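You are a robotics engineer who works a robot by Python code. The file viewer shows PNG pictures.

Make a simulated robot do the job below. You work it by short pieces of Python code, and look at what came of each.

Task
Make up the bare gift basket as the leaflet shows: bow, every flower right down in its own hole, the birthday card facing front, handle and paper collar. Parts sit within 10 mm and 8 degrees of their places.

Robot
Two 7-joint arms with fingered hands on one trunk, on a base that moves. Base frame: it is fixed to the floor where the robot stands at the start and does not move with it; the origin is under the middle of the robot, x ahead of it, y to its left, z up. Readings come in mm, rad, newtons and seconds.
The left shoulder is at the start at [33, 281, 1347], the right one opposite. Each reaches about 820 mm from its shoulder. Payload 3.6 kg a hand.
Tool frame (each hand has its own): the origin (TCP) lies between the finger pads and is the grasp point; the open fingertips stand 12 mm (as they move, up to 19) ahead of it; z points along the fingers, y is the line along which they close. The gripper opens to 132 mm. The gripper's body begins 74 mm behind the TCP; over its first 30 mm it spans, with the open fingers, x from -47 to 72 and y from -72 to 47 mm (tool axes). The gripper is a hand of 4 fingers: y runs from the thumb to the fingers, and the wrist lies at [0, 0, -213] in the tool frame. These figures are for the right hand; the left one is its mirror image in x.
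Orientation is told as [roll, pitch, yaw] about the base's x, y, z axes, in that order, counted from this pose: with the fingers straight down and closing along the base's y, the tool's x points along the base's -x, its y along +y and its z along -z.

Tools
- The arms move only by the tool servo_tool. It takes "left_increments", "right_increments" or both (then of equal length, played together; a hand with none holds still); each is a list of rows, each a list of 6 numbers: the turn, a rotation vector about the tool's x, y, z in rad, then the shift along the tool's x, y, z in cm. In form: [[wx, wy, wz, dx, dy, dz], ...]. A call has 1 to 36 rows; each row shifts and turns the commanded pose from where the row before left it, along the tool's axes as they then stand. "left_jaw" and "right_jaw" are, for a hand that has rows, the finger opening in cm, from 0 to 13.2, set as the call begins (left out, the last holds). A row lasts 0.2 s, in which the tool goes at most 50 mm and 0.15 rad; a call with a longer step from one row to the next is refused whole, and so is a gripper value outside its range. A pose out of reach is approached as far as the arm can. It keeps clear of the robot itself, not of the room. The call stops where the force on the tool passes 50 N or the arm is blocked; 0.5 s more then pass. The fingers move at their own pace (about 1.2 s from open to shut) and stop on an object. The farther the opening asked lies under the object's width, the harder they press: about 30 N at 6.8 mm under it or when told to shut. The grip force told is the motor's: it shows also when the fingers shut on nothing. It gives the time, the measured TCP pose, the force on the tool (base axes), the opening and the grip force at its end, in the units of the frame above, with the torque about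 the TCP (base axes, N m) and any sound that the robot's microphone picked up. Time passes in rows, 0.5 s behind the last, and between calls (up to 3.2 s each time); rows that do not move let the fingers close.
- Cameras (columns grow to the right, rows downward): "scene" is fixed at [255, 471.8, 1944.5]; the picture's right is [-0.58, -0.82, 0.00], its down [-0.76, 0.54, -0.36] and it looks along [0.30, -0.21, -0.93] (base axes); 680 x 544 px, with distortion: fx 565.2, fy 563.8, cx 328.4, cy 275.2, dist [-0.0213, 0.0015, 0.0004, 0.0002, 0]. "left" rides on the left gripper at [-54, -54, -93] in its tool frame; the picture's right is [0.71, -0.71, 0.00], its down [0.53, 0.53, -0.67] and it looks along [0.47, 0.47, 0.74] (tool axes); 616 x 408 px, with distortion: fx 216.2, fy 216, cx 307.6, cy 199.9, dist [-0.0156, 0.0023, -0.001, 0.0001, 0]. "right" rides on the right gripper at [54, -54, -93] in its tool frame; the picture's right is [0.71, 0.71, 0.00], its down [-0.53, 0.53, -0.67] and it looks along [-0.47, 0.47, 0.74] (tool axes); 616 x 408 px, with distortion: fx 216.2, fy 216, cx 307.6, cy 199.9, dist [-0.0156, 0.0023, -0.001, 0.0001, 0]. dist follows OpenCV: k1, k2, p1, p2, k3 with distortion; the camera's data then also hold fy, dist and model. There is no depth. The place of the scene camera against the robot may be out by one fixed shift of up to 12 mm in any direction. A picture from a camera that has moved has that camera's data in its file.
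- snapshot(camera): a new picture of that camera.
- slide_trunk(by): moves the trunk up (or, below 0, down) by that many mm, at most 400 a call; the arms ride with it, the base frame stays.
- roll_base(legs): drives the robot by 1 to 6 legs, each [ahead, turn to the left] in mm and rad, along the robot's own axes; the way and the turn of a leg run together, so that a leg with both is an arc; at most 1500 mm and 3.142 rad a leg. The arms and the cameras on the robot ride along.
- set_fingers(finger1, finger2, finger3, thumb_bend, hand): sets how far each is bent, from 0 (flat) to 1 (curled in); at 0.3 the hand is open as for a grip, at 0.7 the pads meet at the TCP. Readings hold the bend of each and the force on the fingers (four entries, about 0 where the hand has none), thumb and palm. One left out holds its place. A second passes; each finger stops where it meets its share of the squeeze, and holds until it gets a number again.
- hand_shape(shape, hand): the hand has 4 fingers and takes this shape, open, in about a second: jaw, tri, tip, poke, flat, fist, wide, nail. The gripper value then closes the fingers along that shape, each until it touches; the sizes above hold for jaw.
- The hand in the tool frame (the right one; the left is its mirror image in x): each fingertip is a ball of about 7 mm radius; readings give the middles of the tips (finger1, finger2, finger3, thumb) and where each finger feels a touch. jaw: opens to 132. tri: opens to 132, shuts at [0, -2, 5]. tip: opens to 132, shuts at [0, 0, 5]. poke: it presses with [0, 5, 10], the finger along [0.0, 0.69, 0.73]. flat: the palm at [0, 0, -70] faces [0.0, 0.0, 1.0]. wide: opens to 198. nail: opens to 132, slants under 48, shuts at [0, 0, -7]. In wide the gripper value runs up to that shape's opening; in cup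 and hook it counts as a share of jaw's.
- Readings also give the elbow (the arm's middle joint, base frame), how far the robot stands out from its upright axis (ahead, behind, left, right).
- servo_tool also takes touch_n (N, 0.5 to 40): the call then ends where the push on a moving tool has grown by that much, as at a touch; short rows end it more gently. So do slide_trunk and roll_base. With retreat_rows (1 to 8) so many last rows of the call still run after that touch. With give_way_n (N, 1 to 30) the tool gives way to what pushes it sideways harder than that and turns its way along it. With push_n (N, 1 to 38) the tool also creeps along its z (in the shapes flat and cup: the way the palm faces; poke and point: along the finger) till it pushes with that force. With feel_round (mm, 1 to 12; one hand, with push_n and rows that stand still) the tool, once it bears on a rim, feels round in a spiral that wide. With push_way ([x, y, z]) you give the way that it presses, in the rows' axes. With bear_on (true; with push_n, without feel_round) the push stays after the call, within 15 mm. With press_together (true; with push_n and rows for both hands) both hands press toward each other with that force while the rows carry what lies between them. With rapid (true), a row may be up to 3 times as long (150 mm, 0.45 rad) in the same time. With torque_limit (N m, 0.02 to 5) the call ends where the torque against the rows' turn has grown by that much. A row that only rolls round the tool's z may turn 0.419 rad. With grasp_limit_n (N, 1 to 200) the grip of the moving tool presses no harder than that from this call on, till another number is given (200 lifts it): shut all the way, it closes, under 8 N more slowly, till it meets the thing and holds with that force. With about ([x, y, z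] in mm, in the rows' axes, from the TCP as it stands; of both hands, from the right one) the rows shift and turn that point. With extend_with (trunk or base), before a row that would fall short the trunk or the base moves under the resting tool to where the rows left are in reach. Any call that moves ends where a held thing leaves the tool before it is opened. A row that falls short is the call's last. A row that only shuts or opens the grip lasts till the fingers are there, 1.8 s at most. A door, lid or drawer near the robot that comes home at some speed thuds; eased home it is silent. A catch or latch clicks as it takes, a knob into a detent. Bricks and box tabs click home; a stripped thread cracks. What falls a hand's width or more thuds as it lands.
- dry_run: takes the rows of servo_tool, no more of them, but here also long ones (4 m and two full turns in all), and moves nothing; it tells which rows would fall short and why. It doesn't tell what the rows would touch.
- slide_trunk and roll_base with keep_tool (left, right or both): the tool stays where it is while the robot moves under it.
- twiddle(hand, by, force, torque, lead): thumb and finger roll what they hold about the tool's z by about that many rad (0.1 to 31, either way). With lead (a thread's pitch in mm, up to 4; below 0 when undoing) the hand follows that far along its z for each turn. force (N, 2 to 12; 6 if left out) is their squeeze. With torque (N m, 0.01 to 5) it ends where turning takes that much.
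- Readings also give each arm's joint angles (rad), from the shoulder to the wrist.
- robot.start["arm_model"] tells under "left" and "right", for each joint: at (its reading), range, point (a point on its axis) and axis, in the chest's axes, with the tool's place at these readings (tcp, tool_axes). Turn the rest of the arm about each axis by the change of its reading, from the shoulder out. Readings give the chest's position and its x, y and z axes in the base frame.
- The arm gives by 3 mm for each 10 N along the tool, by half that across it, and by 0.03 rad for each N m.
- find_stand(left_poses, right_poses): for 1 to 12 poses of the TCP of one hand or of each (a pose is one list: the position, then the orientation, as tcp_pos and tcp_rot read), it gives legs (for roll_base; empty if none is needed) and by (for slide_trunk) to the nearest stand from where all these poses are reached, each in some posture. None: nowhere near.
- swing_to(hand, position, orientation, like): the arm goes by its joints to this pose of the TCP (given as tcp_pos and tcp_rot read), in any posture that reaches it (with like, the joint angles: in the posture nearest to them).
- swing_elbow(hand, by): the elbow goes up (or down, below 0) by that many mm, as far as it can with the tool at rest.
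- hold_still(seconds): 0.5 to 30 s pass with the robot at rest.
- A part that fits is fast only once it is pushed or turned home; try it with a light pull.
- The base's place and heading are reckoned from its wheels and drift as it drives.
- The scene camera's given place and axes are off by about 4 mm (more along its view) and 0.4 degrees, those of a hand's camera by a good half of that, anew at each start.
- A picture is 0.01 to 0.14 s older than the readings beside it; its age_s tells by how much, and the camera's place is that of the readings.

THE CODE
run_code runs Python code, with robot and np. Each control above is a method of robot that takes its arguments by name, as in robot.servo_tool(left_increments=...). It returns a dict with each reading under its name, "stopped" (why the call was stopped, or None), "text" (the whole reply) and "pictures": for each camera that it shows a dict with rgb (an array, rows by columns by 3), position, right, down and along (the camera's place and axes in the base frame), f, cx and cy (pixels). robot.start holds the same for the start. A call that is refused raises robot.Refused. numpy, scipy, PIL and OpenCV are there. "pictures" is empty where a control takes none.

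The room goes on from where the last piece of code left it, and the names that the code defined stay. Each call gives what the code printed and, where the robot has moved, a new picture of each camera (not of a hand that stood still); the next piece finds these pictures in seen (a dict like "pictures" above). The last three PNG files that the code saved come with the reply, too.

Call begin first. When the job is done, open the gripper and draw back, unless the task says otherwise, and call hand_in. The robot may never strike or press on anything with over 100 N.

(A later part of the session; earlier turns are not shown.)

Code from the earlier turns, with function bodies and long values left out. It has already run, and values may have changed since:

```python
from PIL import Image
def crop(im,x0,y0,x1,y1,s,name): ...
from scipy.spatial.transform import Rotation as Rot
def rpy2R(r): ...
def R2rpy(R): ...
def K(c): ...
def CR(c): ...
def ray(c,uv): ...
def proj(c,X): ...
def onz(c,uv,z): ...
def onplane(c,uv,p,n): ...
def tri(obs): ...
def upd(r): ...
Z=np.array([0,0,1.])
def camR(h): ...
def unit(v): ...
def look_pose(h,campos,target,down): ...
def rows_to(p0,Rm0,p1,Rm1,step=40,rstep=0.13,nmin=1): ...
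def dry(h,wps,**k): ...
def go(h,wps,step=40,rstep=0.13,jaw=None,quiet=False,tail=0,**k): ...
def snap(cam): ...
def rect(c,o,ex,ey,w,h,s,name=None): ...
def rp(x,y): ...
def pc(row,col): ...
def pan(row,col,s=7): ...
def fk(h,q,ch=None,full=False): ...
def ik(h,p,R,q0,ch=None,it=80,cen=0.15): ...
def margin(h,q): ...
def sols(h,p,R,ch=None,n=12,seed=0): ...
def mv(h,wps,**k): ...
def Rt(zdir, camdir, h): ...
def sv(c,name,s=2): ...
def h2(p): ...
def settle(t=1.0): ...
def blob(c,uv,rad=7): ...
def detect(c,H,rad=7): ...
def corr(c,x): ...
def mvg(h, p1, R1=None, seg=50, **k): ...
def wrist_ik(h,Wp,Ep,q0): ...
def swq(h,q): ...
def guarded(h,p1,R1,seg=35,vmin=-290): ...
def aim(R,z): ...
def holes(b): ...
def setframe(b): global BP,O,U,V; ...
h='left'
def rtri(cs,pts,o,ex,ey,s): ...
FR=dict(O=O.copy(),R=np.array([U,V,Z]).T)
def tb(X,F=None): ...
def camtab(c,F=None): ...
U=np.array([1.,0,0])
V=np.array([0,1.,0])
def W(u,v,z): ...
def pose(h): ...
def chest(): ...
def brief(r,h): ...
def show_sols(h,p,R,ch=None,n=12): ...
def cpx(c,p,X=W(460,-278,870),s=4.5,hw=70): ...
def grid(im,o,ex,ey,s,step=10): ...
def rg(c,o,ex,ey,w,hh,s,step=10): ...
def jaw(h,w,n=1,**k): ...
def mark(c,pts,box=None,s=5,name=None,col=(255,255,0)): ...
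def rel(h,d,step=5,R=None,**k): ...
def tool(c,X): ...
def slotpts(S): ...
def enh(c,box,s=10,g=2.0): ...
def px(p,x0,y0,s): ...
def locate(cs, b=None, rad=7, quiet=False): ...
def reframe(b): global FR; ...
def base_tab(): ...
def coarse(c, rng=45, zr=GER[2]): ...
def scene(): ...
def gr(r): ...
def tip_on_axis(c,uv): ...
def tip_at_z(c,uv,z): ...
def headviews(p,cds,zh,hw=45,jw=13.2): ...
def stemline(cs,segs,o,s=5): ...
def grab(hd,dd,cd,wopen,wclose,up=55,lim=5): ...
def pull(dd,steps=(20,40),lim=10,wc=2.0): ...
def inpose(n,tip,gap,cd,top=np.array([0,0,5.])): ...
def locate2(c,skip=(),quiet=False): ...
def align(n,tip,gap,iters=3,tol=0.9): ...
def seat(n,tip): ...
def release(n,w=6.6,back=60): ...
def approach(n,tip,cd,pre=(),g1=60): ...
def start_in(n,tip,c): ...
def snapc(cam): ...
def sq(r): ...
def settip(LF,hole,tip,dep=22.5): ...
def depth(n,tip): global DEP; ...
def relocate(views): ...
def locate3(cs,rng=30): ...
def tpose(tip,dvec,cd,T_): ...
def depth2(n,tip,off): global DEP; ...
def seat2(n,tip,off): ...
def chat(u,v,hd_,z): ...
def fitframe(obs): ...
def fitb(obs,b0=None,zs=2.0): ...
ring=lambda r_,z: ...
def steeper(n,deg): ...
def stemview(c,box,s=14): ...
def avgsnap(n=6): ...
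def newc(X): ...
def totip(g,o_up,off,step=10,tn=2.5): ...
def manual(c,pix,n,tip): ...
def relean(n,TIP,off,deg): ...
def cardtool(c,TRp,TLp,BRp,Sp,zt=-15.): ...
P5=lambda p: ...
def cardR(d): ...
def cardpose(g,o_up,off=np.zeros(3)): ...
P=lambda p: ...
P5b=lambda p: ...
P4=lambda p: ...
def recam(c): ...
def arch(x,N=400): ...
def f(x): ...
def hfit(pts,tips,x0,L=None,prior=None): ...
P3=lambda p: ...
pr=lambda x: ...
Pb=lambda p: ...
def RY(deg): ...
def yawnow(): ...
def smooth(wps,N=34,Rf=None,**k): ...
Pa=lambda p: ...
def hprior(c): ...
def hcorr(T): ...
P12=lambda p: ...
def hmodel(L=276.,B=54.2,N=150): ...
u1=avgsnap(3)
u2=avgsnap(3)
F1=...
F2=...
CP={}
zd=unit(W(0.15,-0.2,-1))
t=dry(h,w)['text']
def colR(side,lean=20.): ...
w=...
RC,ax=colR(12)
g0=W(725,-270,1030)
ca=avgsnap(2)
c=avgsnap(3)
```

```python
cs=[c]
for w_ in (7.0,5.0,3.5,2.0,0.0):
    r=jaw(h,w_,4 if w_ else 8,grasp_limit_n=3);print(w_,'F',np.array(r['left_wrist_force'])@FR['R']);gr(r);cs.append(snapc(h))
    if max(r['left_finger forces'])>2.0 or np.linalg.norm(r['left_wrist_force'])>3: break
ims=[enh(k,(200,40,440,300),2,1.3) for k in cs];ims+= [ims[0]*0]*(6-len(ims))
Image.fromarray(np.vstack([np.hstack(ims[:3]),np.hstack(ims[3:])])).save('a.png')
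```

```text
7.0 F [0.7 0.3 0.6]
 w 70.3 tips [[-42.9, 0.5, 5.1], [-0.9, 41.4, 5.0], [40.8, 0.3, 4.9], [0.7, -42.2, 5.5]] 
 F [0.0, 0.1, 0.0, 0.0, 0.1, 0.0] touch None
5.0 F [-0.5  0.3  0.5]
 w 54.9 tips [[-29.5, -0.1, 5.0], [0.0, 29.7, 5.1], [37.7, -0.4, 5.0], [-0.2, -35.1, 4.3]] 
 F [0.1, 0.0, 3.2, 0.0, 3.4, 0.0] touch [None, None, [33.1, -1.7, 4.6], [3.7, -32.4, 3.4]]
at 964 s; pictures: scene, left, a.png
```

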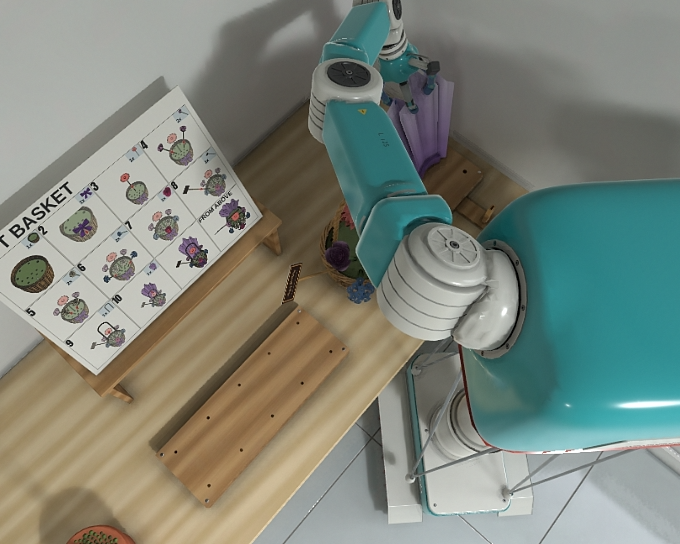

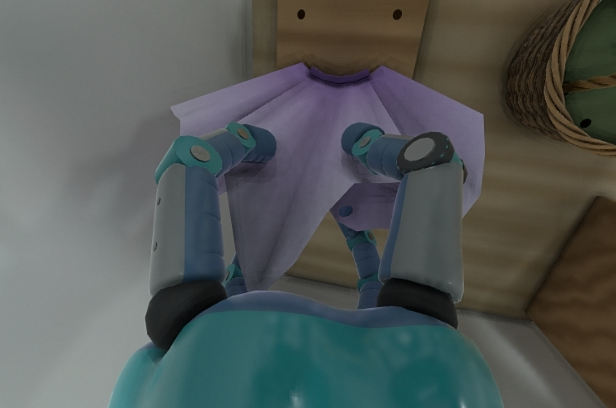

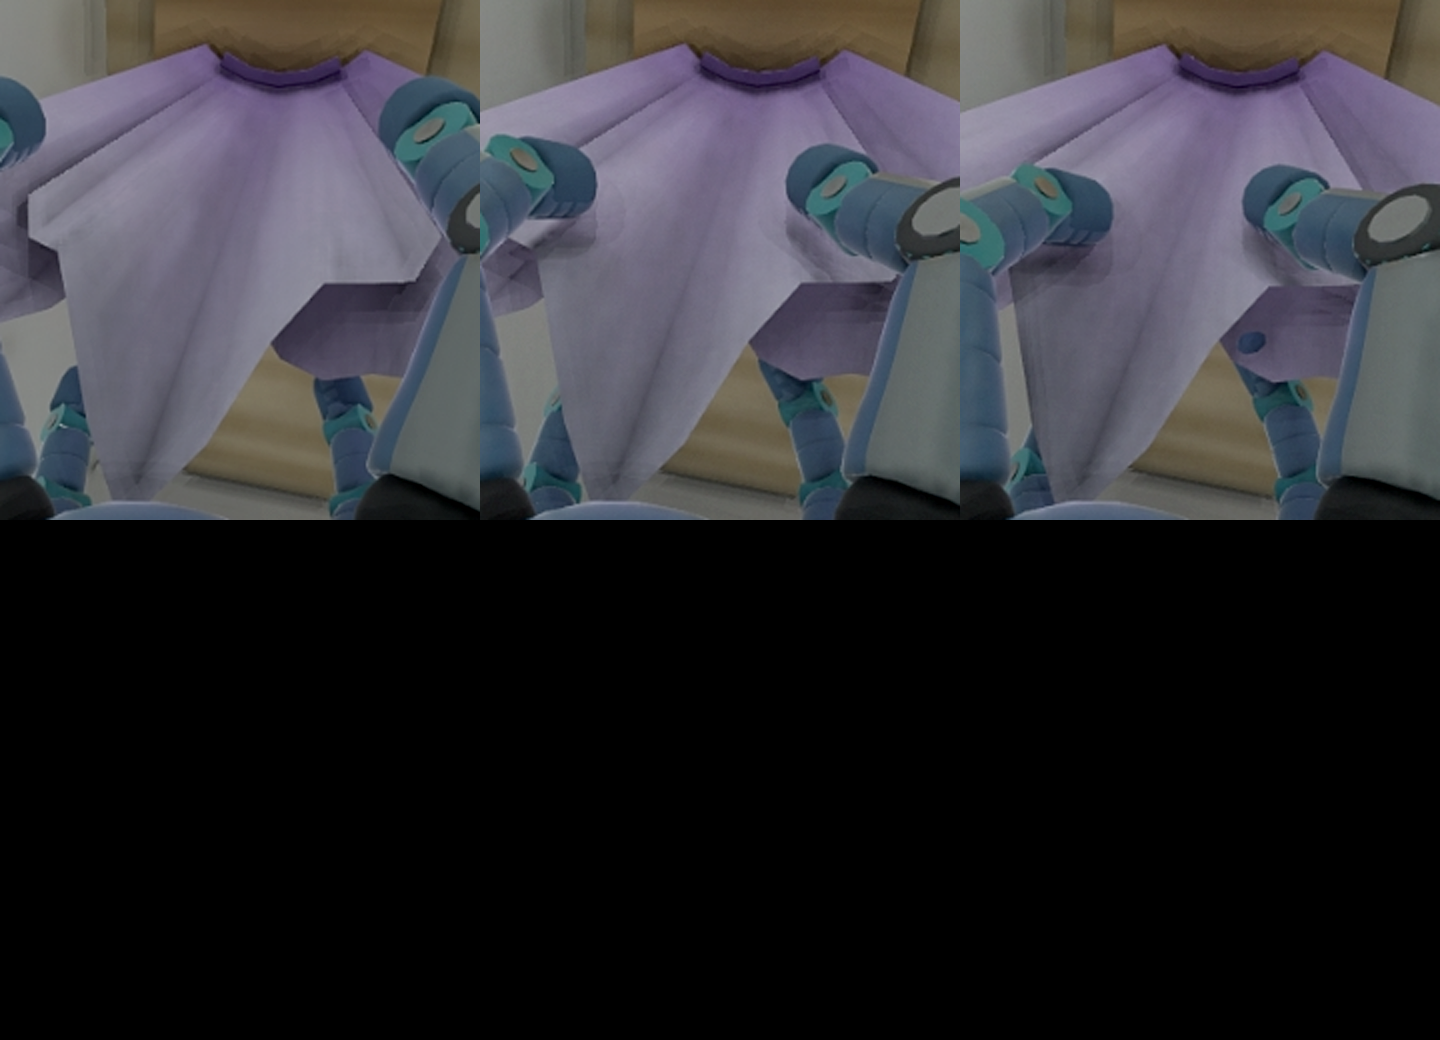

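```python
cs=[cs[-1]]
for w_ in (3.5,2.0,0.0):
    r=jaw(h,w_,4 if w_ else 8,grasp_limit_n=3);print(w_,'F',np.array(r['left_wrist_force'])@FR['R']);gr(r);cs.append(snapc(h))
    if sorted(r['left_finger forces'])[-4]>1.5 or np.linalg.norm(r['left_wrist_force'])>4: break
ims=[enh(k,(200,40,440,300),2,1.3) for k in cs]
Image.fromarray(np.hstack(ims)).save('a.png')
```

```text
3.5 F [-0.9 -0.   0. ]
 w 54.9 tips [[-29.5, -0.1, 5.0], [0.0, 29.7, 5.1], [37.7, -0.4, 5.0], [-0.2, -35.1, 4.3]] 
 F [0.1, 0.0, 3.2, 0.0, 3.5, 0.1] touch [None, None, [33.1, -1.7, 4.9], [3.7, -33.5, 3.5]]
2.0 F [-1.1  0.2 -0.7]
 w 54.9 tips [[-29.5, -0.1, 5.0], [0.0, 29.7, 5.1], [37.7, -0.4, 5.0], [-0.2, -35.1, 4.3]] 
 F [0.2, 0.1, 3.1, 0.0, 3.5, 0.1] touch [None, None, [32.3, -2.1, 4.6], [4.4, -32.5, 4.3]]
0.0 F [-0.3  0.9  0.6]
 w 54.9 tips [[-29.5, -0.1, 5.0], [0.0, 29.7, 5.1], [37.7, -0.4, 5.0], [-0.2, -35.1, 4.3]] 
 F [0.1, 0.0, 3.0, 0.0, 3.5, 0.1] touch [None, None, [32.4, -2.4, 4.9], [4.1, -33.1, 3.1]]
at 967 s; pictures: scene, a.png
```

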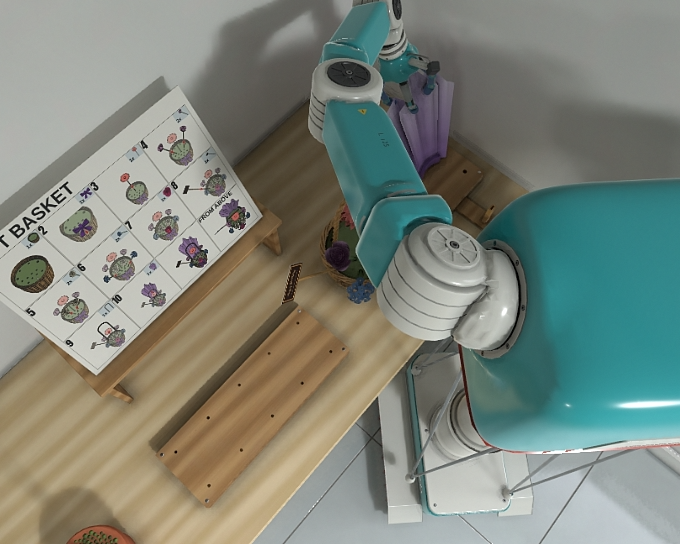

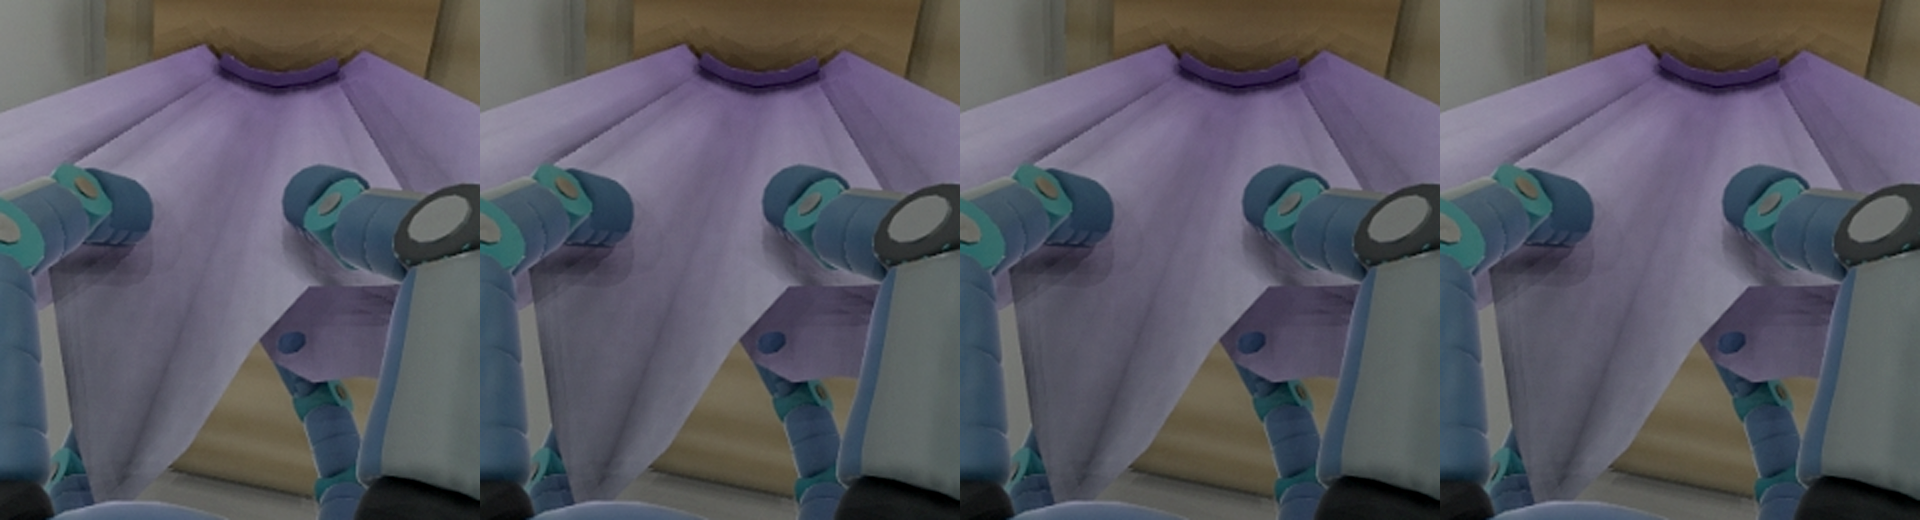

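```python
print(r['left_bend'])
cs=[cs[-1]]
for bnd in (0.60,0.65,0.72):
    r=upd(robot.set_fingers(finger1=bnd,finger2=bnd,hand='left'));print(bnd,r['left_bend'],'F',np.array(r['left_wrist_force'])@FR['R'],r['stopped']);gr(r);cs.append(snapc(h))
    f_=r['left_finger forces']
    if min(f_[0],f_[1])>1.5 or np.linalg.norm(r['left_wrist_force'])>4: break
ims=[enh(k,(200,40,440,300),2,1.3) for k in cs]
Image.fromarray(np.hstack(ims)).save('a.png')
```

```text
[0.56, 0.56, 0.51, 0.53]
0.6 [0.56, 0.57, 0.51, 0.53] F [-0.3 -0.   0.1] None
 w 30.9 tips [[-29.5, -0.1, 5.0], [0.2, 29.3, 4.2], [37.7, -0.4, 5.0], [-0.2, -35.1, 4.3]] 
 F [0.3, 0.1, 3.2, 0.2, 3.4, 0.0] touch [None, None, [33.0, -1.1, 5.0], [4.0, -32.9, 4.3]]
0.65 [0.56, 0.58, 0.51, 0.53] F [ 0.1 -0.5  0.3] None
 w 30.9 tips [[-29.5, -0.1, 5.0], [-0.8, 27.3, 4.3], [37.7, -0.4, 5.0], [-0.2, -35.1, 4.3]] 
 F [0.3, 0.0, 3.2, 0.1, 3.4, 0.1] touch [None, None, [33.0, -1.6, 4.4], [4.5, -32.6, 3.9]]
0.72 [0.56, 0.59, 0.51, 0.53] F [-0.8 -0.3 -0.4] None
 w 30.9 tips [[-29.5, -0.1, 5.0], [0.6, 25.9, 4.4], [37.7, -0.4, 5.0], [-0.2, -35.1, 4.3]] 
 F [0.4, 0.0, 3.2, 0.0, 3.4, 0.0] touch [None, None, [32.6, -1.9, 4.4], [4.7, -33.6, 4.6]]
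at 970 s; pictures: scene, left, a.png
```

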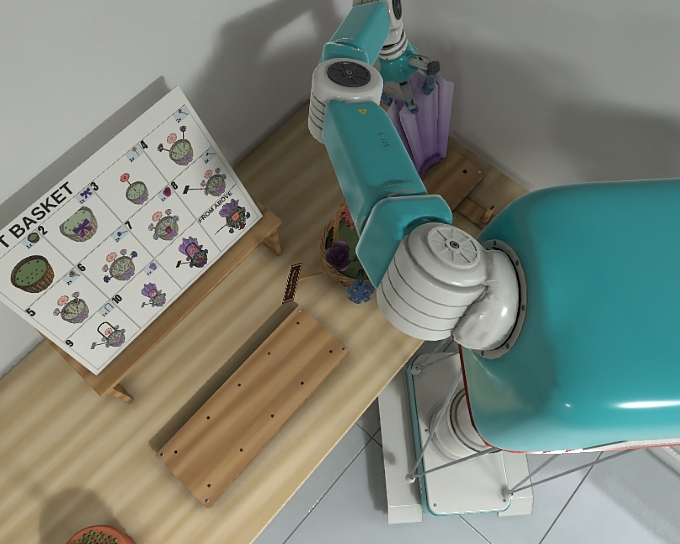

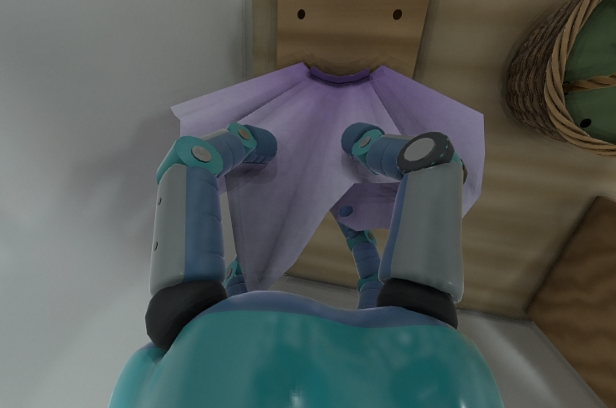

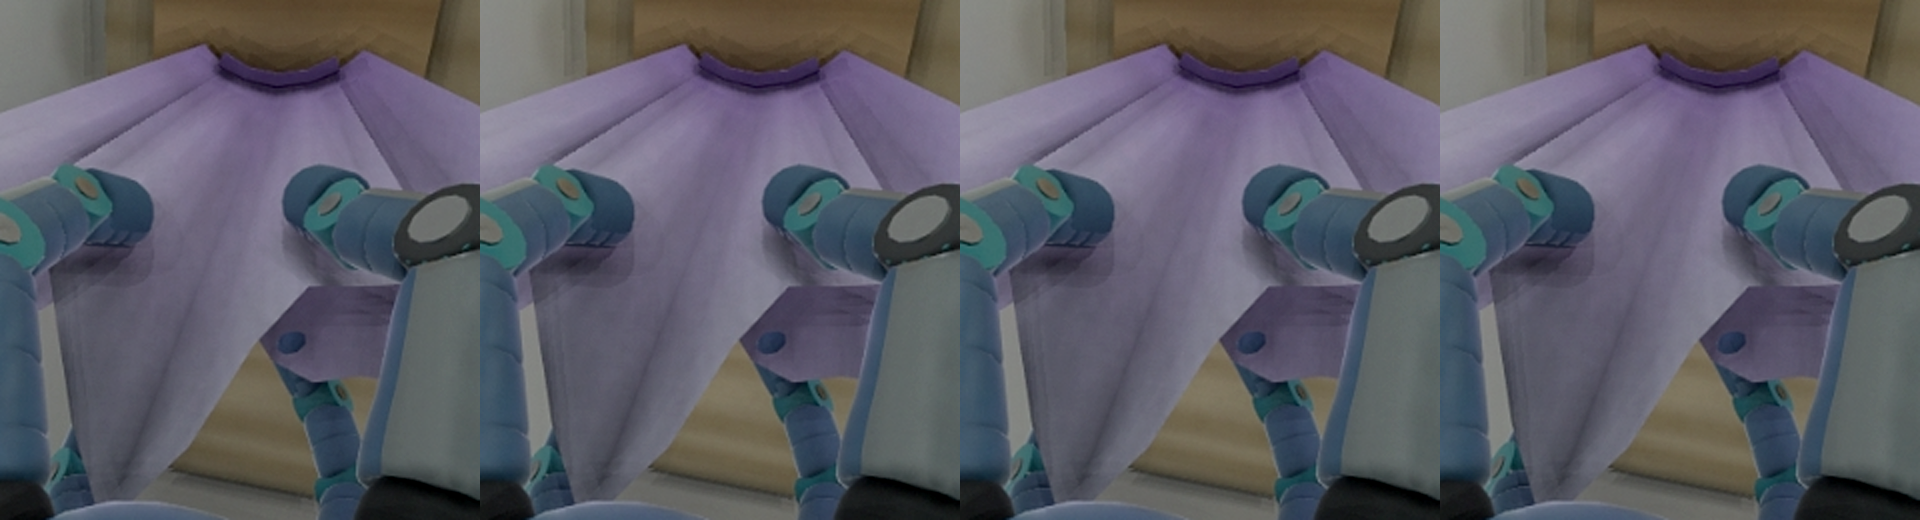

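```python
r=upd(robot.servo_tool(left_increments=[[0]*6]*2,grasp_limit_n=8));gr(r)
cs=[snapc(h)]
for bnd in (0.72,0.72,0.72):
    r=upd(robot.set_fingers(finger1=bnd,finger2=bnd,hand='left'));print(bnd,r['left_bend'],'F',np.array(r['left_wrist_force'])@FR['R'],r['stopped']);gr(r);cs.append(snapc(h))
    f_=r['left_finger forces']
    if min(f_[0],f_[1])>1.5 or np.linalg.norm(r['left_wrist_force'])>4: break
ims=[enh(k,(200,40,440,300),2,1.3) for k in cs]
Image.fromarray(np.hstack(ims)).save('a.png')
```

```text
w 30.0 tips [[-30.0, -0.7, 5.0], [-0.2, 22.5, 3.8], [37.7, -0.4, 5.0], [-0.2, -35.1, 4.3]] 
 F [0.8, 0.1, 3.4, 0.1, 3.2, 0.0] touch [[-24.1, 3.2, 4.9], None, [34.2, -1.6, 5.1], [4.8, -33.3, 4.5]]
0.72 [0.57, 0.63, 0.51, 0.53] F [-0.6  0.   0.2] None
 w 29.7 tips [[-28.2, 0.0, 6.7], [0.1, 18.6, 3.5], [37.7, -0.4, 5.0], [-0.2, -35.1, 4.3]] 
 F [1.0, 0.1, 3.6, 0.1, 3.2, 0.0] touch [[-24.1, 3.1, 5.0], None, [34.5, -1.9, 5.4], [4.3, -33.0, 4.0]]
0.72 [0.57, 0.67, 0.51, 0.53] F [-1.   0.1  0.4] None
 w 29.6 tips [[-28.0, -0.1, 5.5], [-0.1, 13.2, 4.6], [37.7, -0.4, 5.0], [-0.2, -35.1, 4.3]] 
 F [1.2, 0.0, 3.6, 0.0, 3.3, 0.1] touch [[-25.3, 3.8, 6.4], None, [34.5, -2.5, 5.3], [3.7, -33.0, 4.0]]
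0.72 [0.56, 0.69, 0.51, 0.53] F [-1.2 -0.1  0. ] None
 w 29.9 tips [[-27.9, -0.4, 7.8], [0.4, 9.7, 4.0], [37.7, -0.4, 5.0], [-0.2, -35.1, 4.3]] 
 F [1.3, 1.0, 3.2, 0.1, 3.3, 0.0] touch [[-24.8, 4.3, 6.5], [-4.3, 3.8, 5.8], [34.0, -2.3, 4.8], [3.6, -33.4, 3.9]]
at 974 s; pictures: scene, a.png
```

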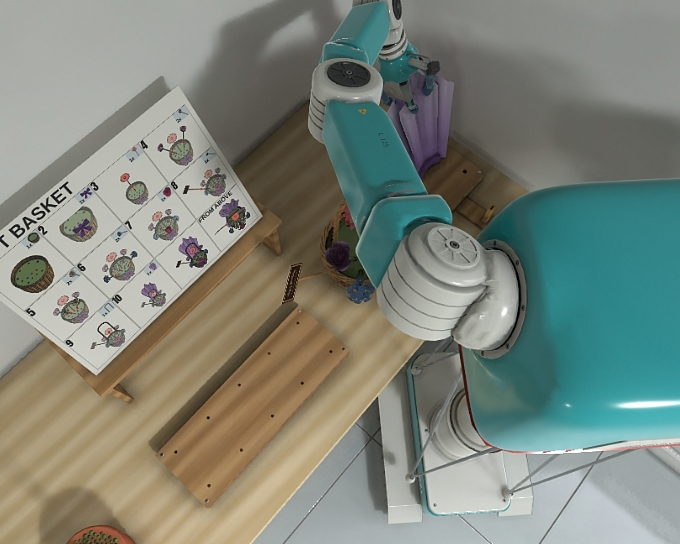

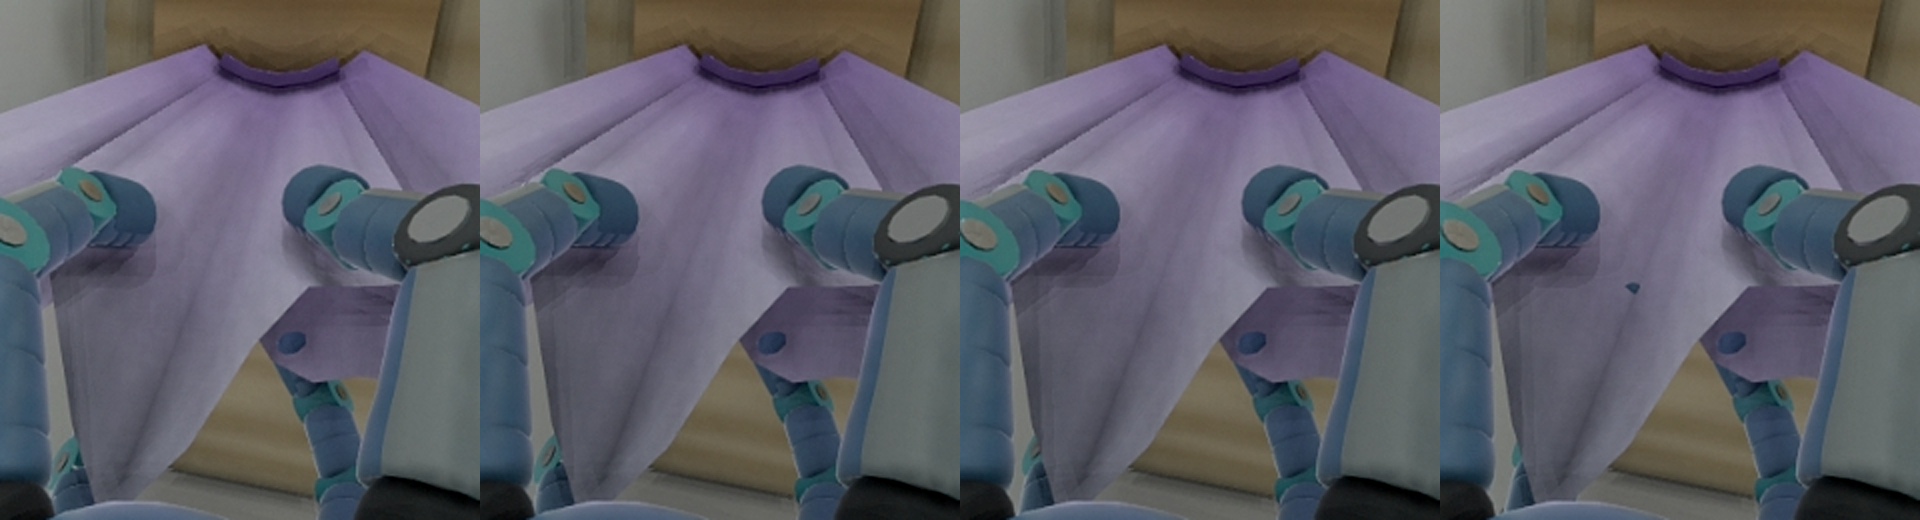

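```python
cs=[cs[-1]]
for i in range(2):
    r=upd(robot.set_fingers(finger1=0.72,finger2=0.80,finger3=0.62,thumb_bend=0.63,hand='left'));print(r['left_bend'],'F',np.array(r['left_wrist_force'])@FR['R'],r['left_ft_torque'],r['stopped']);gr(r);cs.append(avgsnap(2))
Image.fromarray(np.hstack([enh(k,(200,40,440,300),2,1.3) for k in cs])).save('a.png')
Image.fromarray(enh(cs[-1],(285,0,415,100),10,1.6)).save('b.png')
```

```text
[0.56, 0.7, 0.51, 0.57] F [ 0.1 -0.7  0.9] [-0.03, 0.03, 0.04] None
 w 29.2 tips [[-27.9, -0.4, 7.8], [-0.2, 8.0, 5.2], [39.2, 0.0, 5.8], [-0.1, -34.5, 7.5]] 
 F [1.8, 2.3, 1.6, 0.0, 3.0, 0.1] touch [[-24.8, 4.8, 7.4], [-2.7, 3.9, 5.1], [34.2, -2.1, 5.0], [4.1, -32.5, 5.8]]
[0.56, 0.69, 0.5, 0.58] F [-1.7  0.4  1.2] [0.0, 0.04, 0.08] None
 w 27.1 tips [[-28.3, -0.6, 8.7], [-0.2, 8.0, 5.2], [39.0, -0.3, 6.8], [0.5, -32.1, 8.3]] 
 F [1.2, 3.5, 1.7, 0.1, 5.2, 0.0] touch [[-24.1, 4.1, 8.5], [-2.9, 3.1, 5.3], [34.0, -2.4, 5.5], [4.0, -30.2, 5.7]]
at 976 s; pictures: scene, a.png, b.png
```

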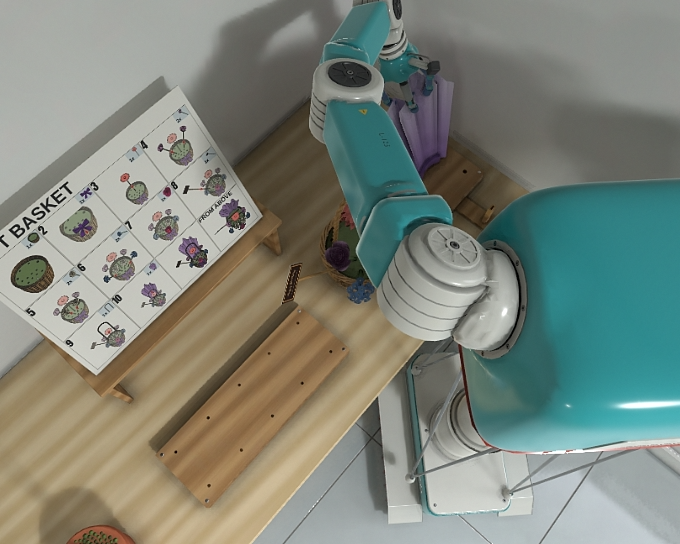

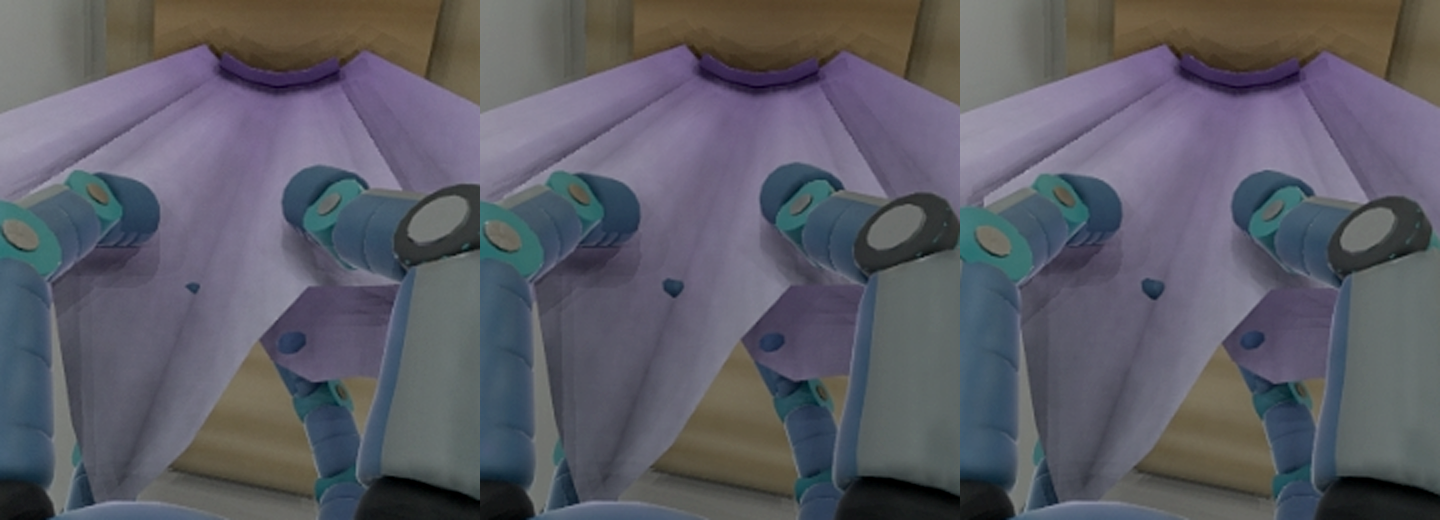

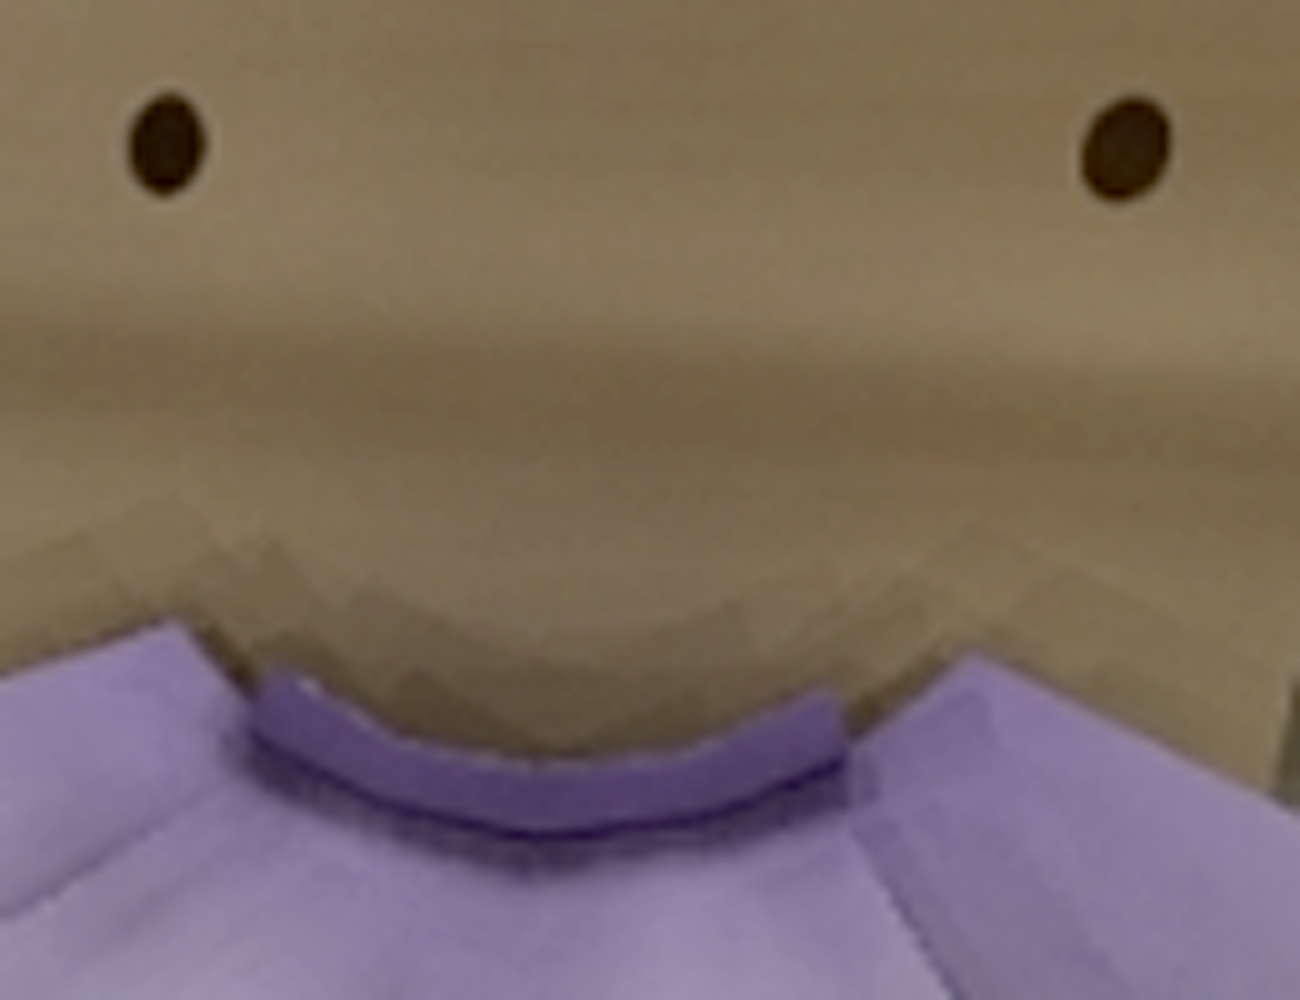

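```python
def rock(deg,piv,axv=V,**k):
    p,R=pose(h);Q=Rot.from_rotvec(np.radians(deg)*axv).as_matrix()
    return go(h,[(piv+Q@(p-piv),Q@R)],step=2,quiet=True,tail=3,**k)
c0=cs[-1];piv=W(641,-270,820);RK=[c0]
for i in range(7):
    r=rock(-1.0,piv,touch_n=3.5);F=np.array(r['left_wrist_force'])@FR['R'];print(i+1,pose(h)[0],F,np.array(r['left_ft_torque'])@FR['R']*10,r['left_finger forces'],r['stopped']);RK.append(snapc(h))
    if F[0]>1.3 or r['stopped']: break
gr(r)
Image.fromarray(np.vstack([enh(k,(285,52,415,92),6,1.6) for k in RK])).save('a.png')
```

```text
1 [ 723.4 -266.8 1033.9] [-0.5  0.5  0.2] [ 0.2 -0.   0.8] [1.2, 3.1, 2.1, 0.0, 4.0, 0.0] None
2 [ 717.9 -267.2 1036.9] [-0.4  0.3  0.4] [0.2 0.4 0.1] [1.4, 3.3, 2.1, 0.1, 3.8, 0.0] None
3 [ 716.1 -267.7 1038.3] [ 0.1 -0.4  1.2] [-0.1 -0.3  0.4] [1.4, 3.1, 2.2, 0.0, 3.4, 0.0] None
4 [ 711.8 -268.  1039.5] [0.1 0.1 0.6] [-0.1  0.   0.7] [1.3, 3.4, 2.1, 0.0, 3.8, 0.1] None
5 [ 708.  -269.  1039.9] [0.7 1.1 1.4] [0.4 0.4 0.8] [1.1, 3.8, 2.1, 0.1, 4.1, 0.0] None
6 [ 705.4 -267.1 1040.2] [ 2.9 -0.2 -0.2] [ 0.1 -0.   0.5] [0.8, 3.7, 2.6, 0.1, 3.5, 0.1] None
 w 25.8 tips [[-26.4, -1.0, 9.2], [0.0, 8.4, 4.8], [39.0, -0.3, 6.8], [-0.3, -31.0, 6.6]] 
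 F [0.8, 3.7, 2.6, 0.1, 3.5, 0.1] touch [[-22.8, 3.4, 8.7], [-3.2, 6.5, 3.9], [34.6, -1.7, 7.0], [4.1, -28.8, 6.4]]
at 984 s; pictures: scene, left, a.png
```

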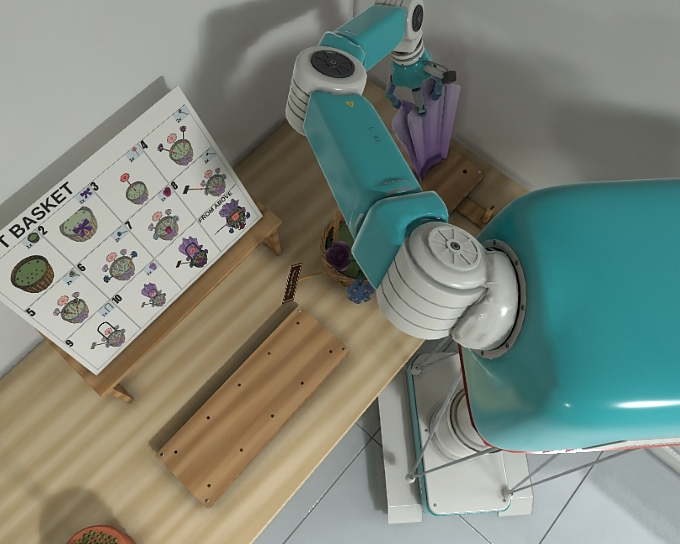

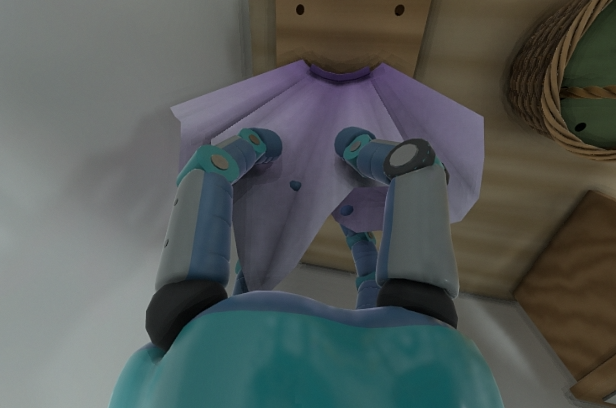

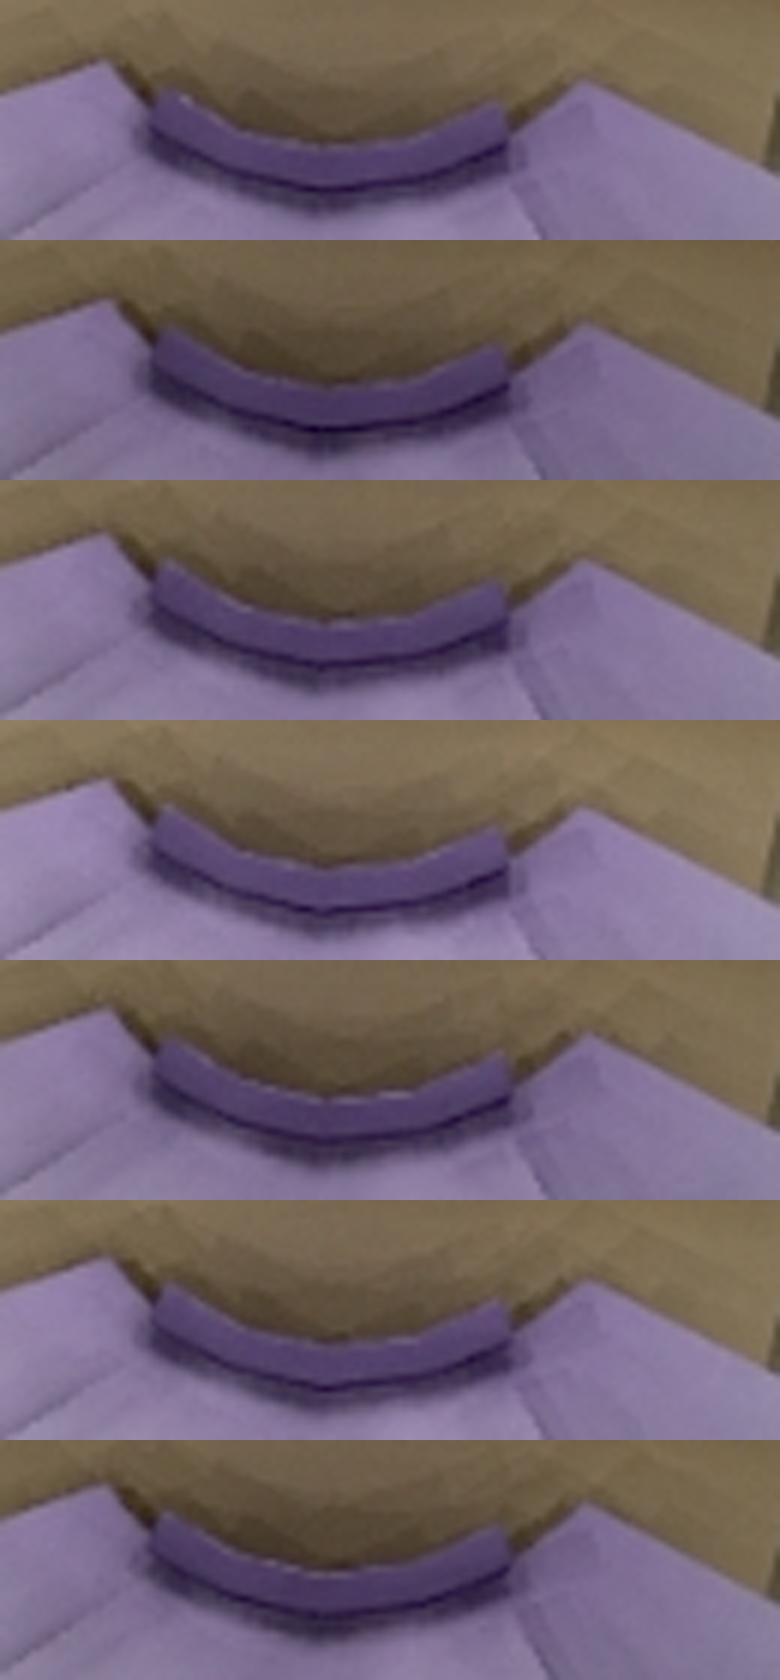

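```python
r=rock(3.0,piv,touch_n=3.5);brief(r,h);LF=[avgsnap(3)]
for s_ in (10,12,8,15):
    r=rel(h,Z*s_,step=3,tail=2,touch_n=4);print(r['left_finger forces']);LF.append(avgsnap(3))
    if r['stopped']: break
gr(r)
Image.fromarray(np.vstack([enh(k,(285,45,415,92),6,1.6) for k in LF])).save('a.png')
sc=scene();crop(sc['rgb'],380,60,500,210,7,'b.png')
```

```text
stop: None | pos [ 715.9 -268.6 1037.4] F [ 0.6 -0.  -0.1] w 25.9 g 4.8 elb [ 673.   32. 1338.] q [1.26, 0.59, -1.48, 0.87, 1.97, -1.12, 0.4]
stop: None | pos [ 713.9 -267.2 1047.7] F [-0.1 -0.1 -0.1] w 25.9 g 5.0 elb [ 676.   34. 1341.] q [1.27, 0.61, -1.47, 0.9, 1.97, -1.13, 0.42]
   err [-2.   1.4  0.3] [ 0.1 -0.1 -0. ]
[1.8, 2.6, 2.3, 0.0, 3.1, 0.0]
stop: None | pos [ 716.4 -268.7 1059.7] F [ 0.3  0.  -0.7] w 25.8 g 5.0 elb [ 681.   36. 1349.] q [1.29, 0.62, -1.46, 0.93, 1.96, -1.14, 0.44]
   err [ 2.5 -1.5  0. ] [-0.1  0.1  0. ]
[1.8, 2.6, 2.2, 0.0, 3.0, 0.0]
stop: None | pos [ 715.6 -268.7 1067.1] F [ 0.  -0.4 -0.2] w 25.8 g 4.5 elb [ 683.   38. 1352.] q [1.3, 0.64, -1.46, 0.95, 1.96, -1.15, 0.45]
   err [-0.8  0.1 -0.6] [ 0.1 -0.1 -0. ]
[1.7, 2.5, 2.3, 0.1, 3.0, 0.0]
stop: None | pos [ 715.4 -267.7 1082.3] F [-0.3  0.1 -0.5] w 25.8 g 4.6 elb [ 684.   39. 1362.] q [1.31, 0.66, -1.45, 0.98, 1.96, -1.17, 0.47]
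   err [-0.2  1.   0.2] [0. 0. 0.]
[1.8, 2.5, 2.4, 0.0, 3.1, 0.0]
 w 25.8 tips [[-26.4, -1.0, 9.2], [0.0, 8.4, 4.8], [39.0, -0.3, 6.8], [0.1, -30.3, 7.0]] 
 F [1.8, 2.5, 2.4, 0.0, 3.1, 0.0] touch [[-23.5, 4.5, 9.1], [-3.1, 4.5, 4.5], [34.5, -1.5, 6.6], [5.6, -29.1, 6.1]]
at 992 s; pictures: scene, left, a.png, b.png
```

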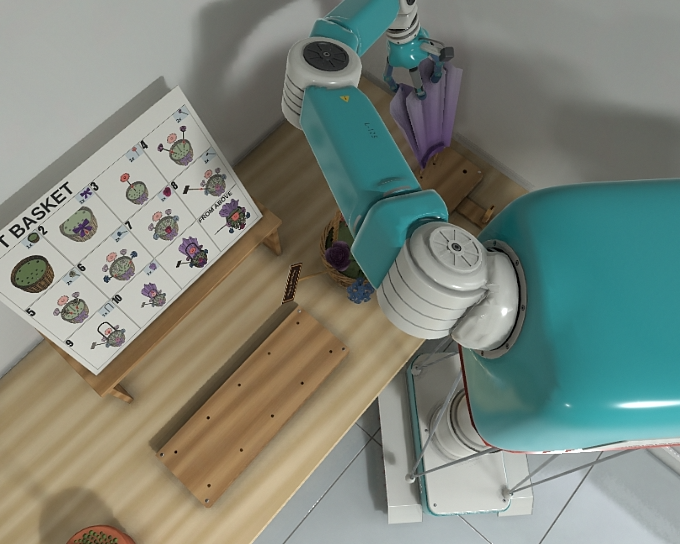

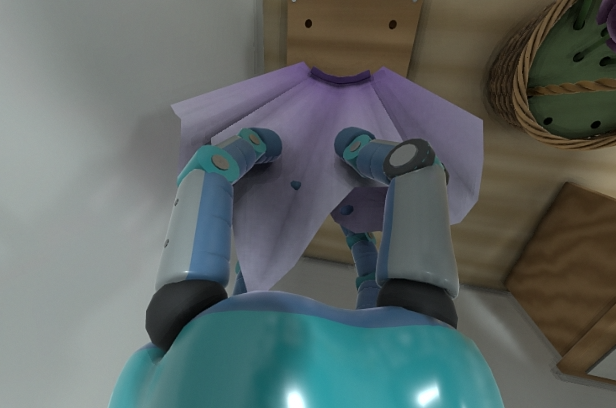

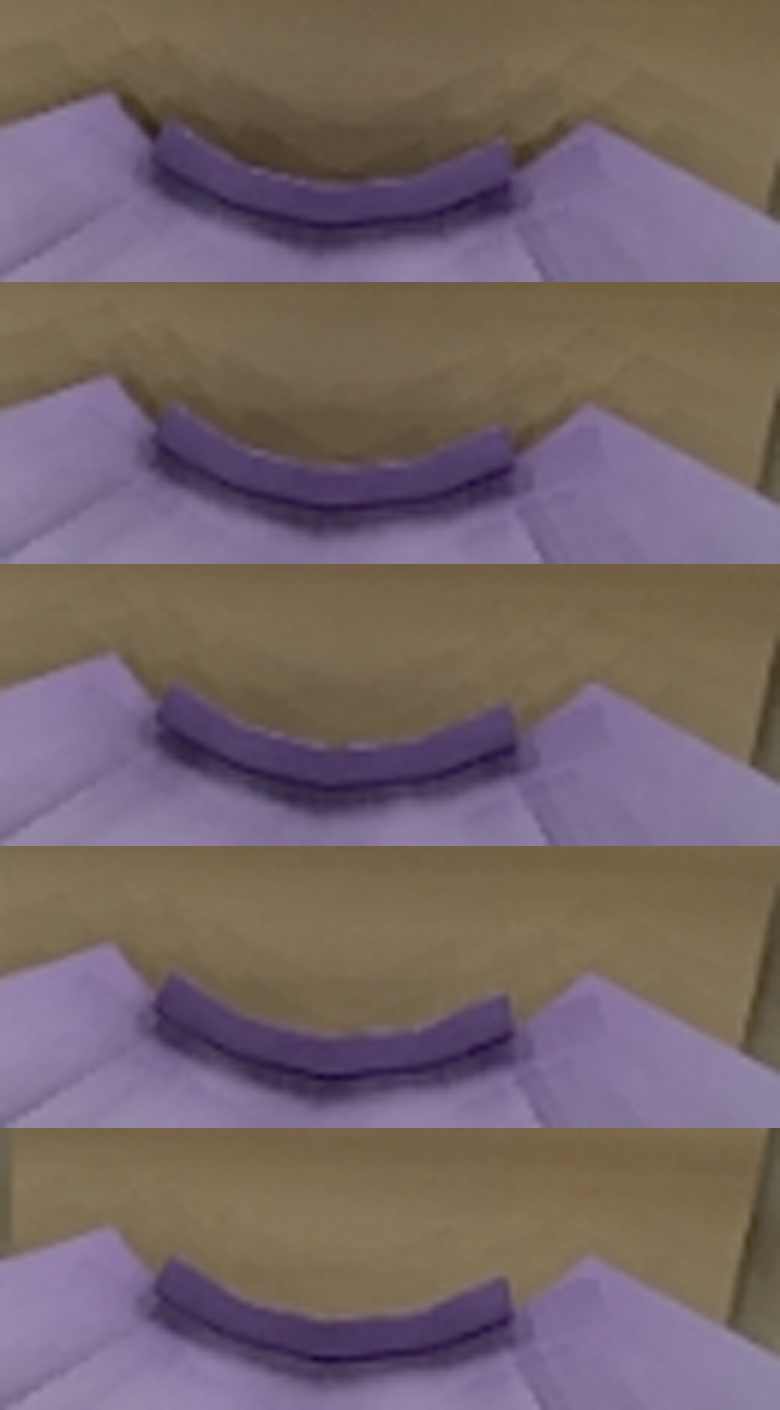

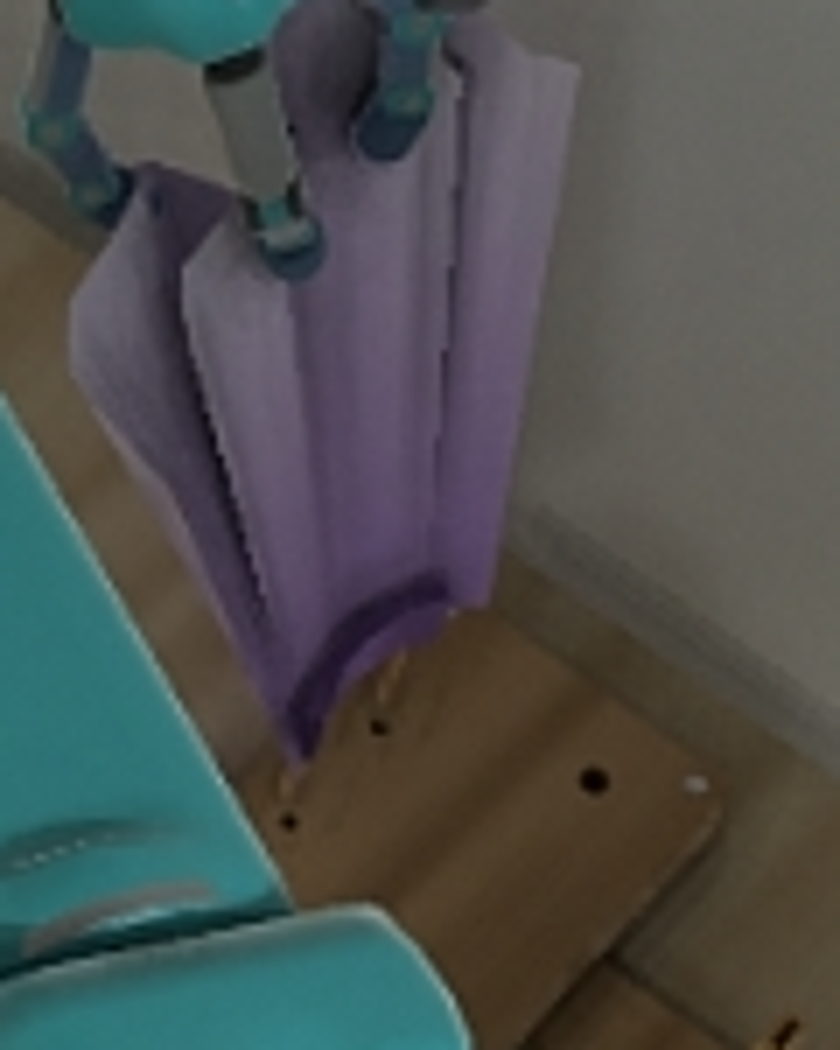

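```python
r=rel(h,W(18,14,12),step=4,tail=2,touch_n=4);settle(0.7);ch_=avgsnap(4);print(r['left_finger forces'])
Image.fromarray(enh(ch_,(285,0,415,100),10,1.6)).save('a.png');Image.fromarray(enh(LF[0],(285,0,415,100),10,1.6)).save('b.png')
```

```text
stop: None | pos [ 733.1 -253.  1093.2] F [-0.4  0.1 -0.8] w 25.8 g 5.0 elb [ 689.   51. 1365.] q [1.31, 0.7, -1.43, 0.98, 1.97, -1.2, 0.44]
   err [-0.2  0.7 -1.1] [-0.  -0.  -0.1]
[1.8, 2.5, 2.4, 0.0, 3.0, 0.0]
at 994 s; pictures: scene, left, a.png, b.png
```

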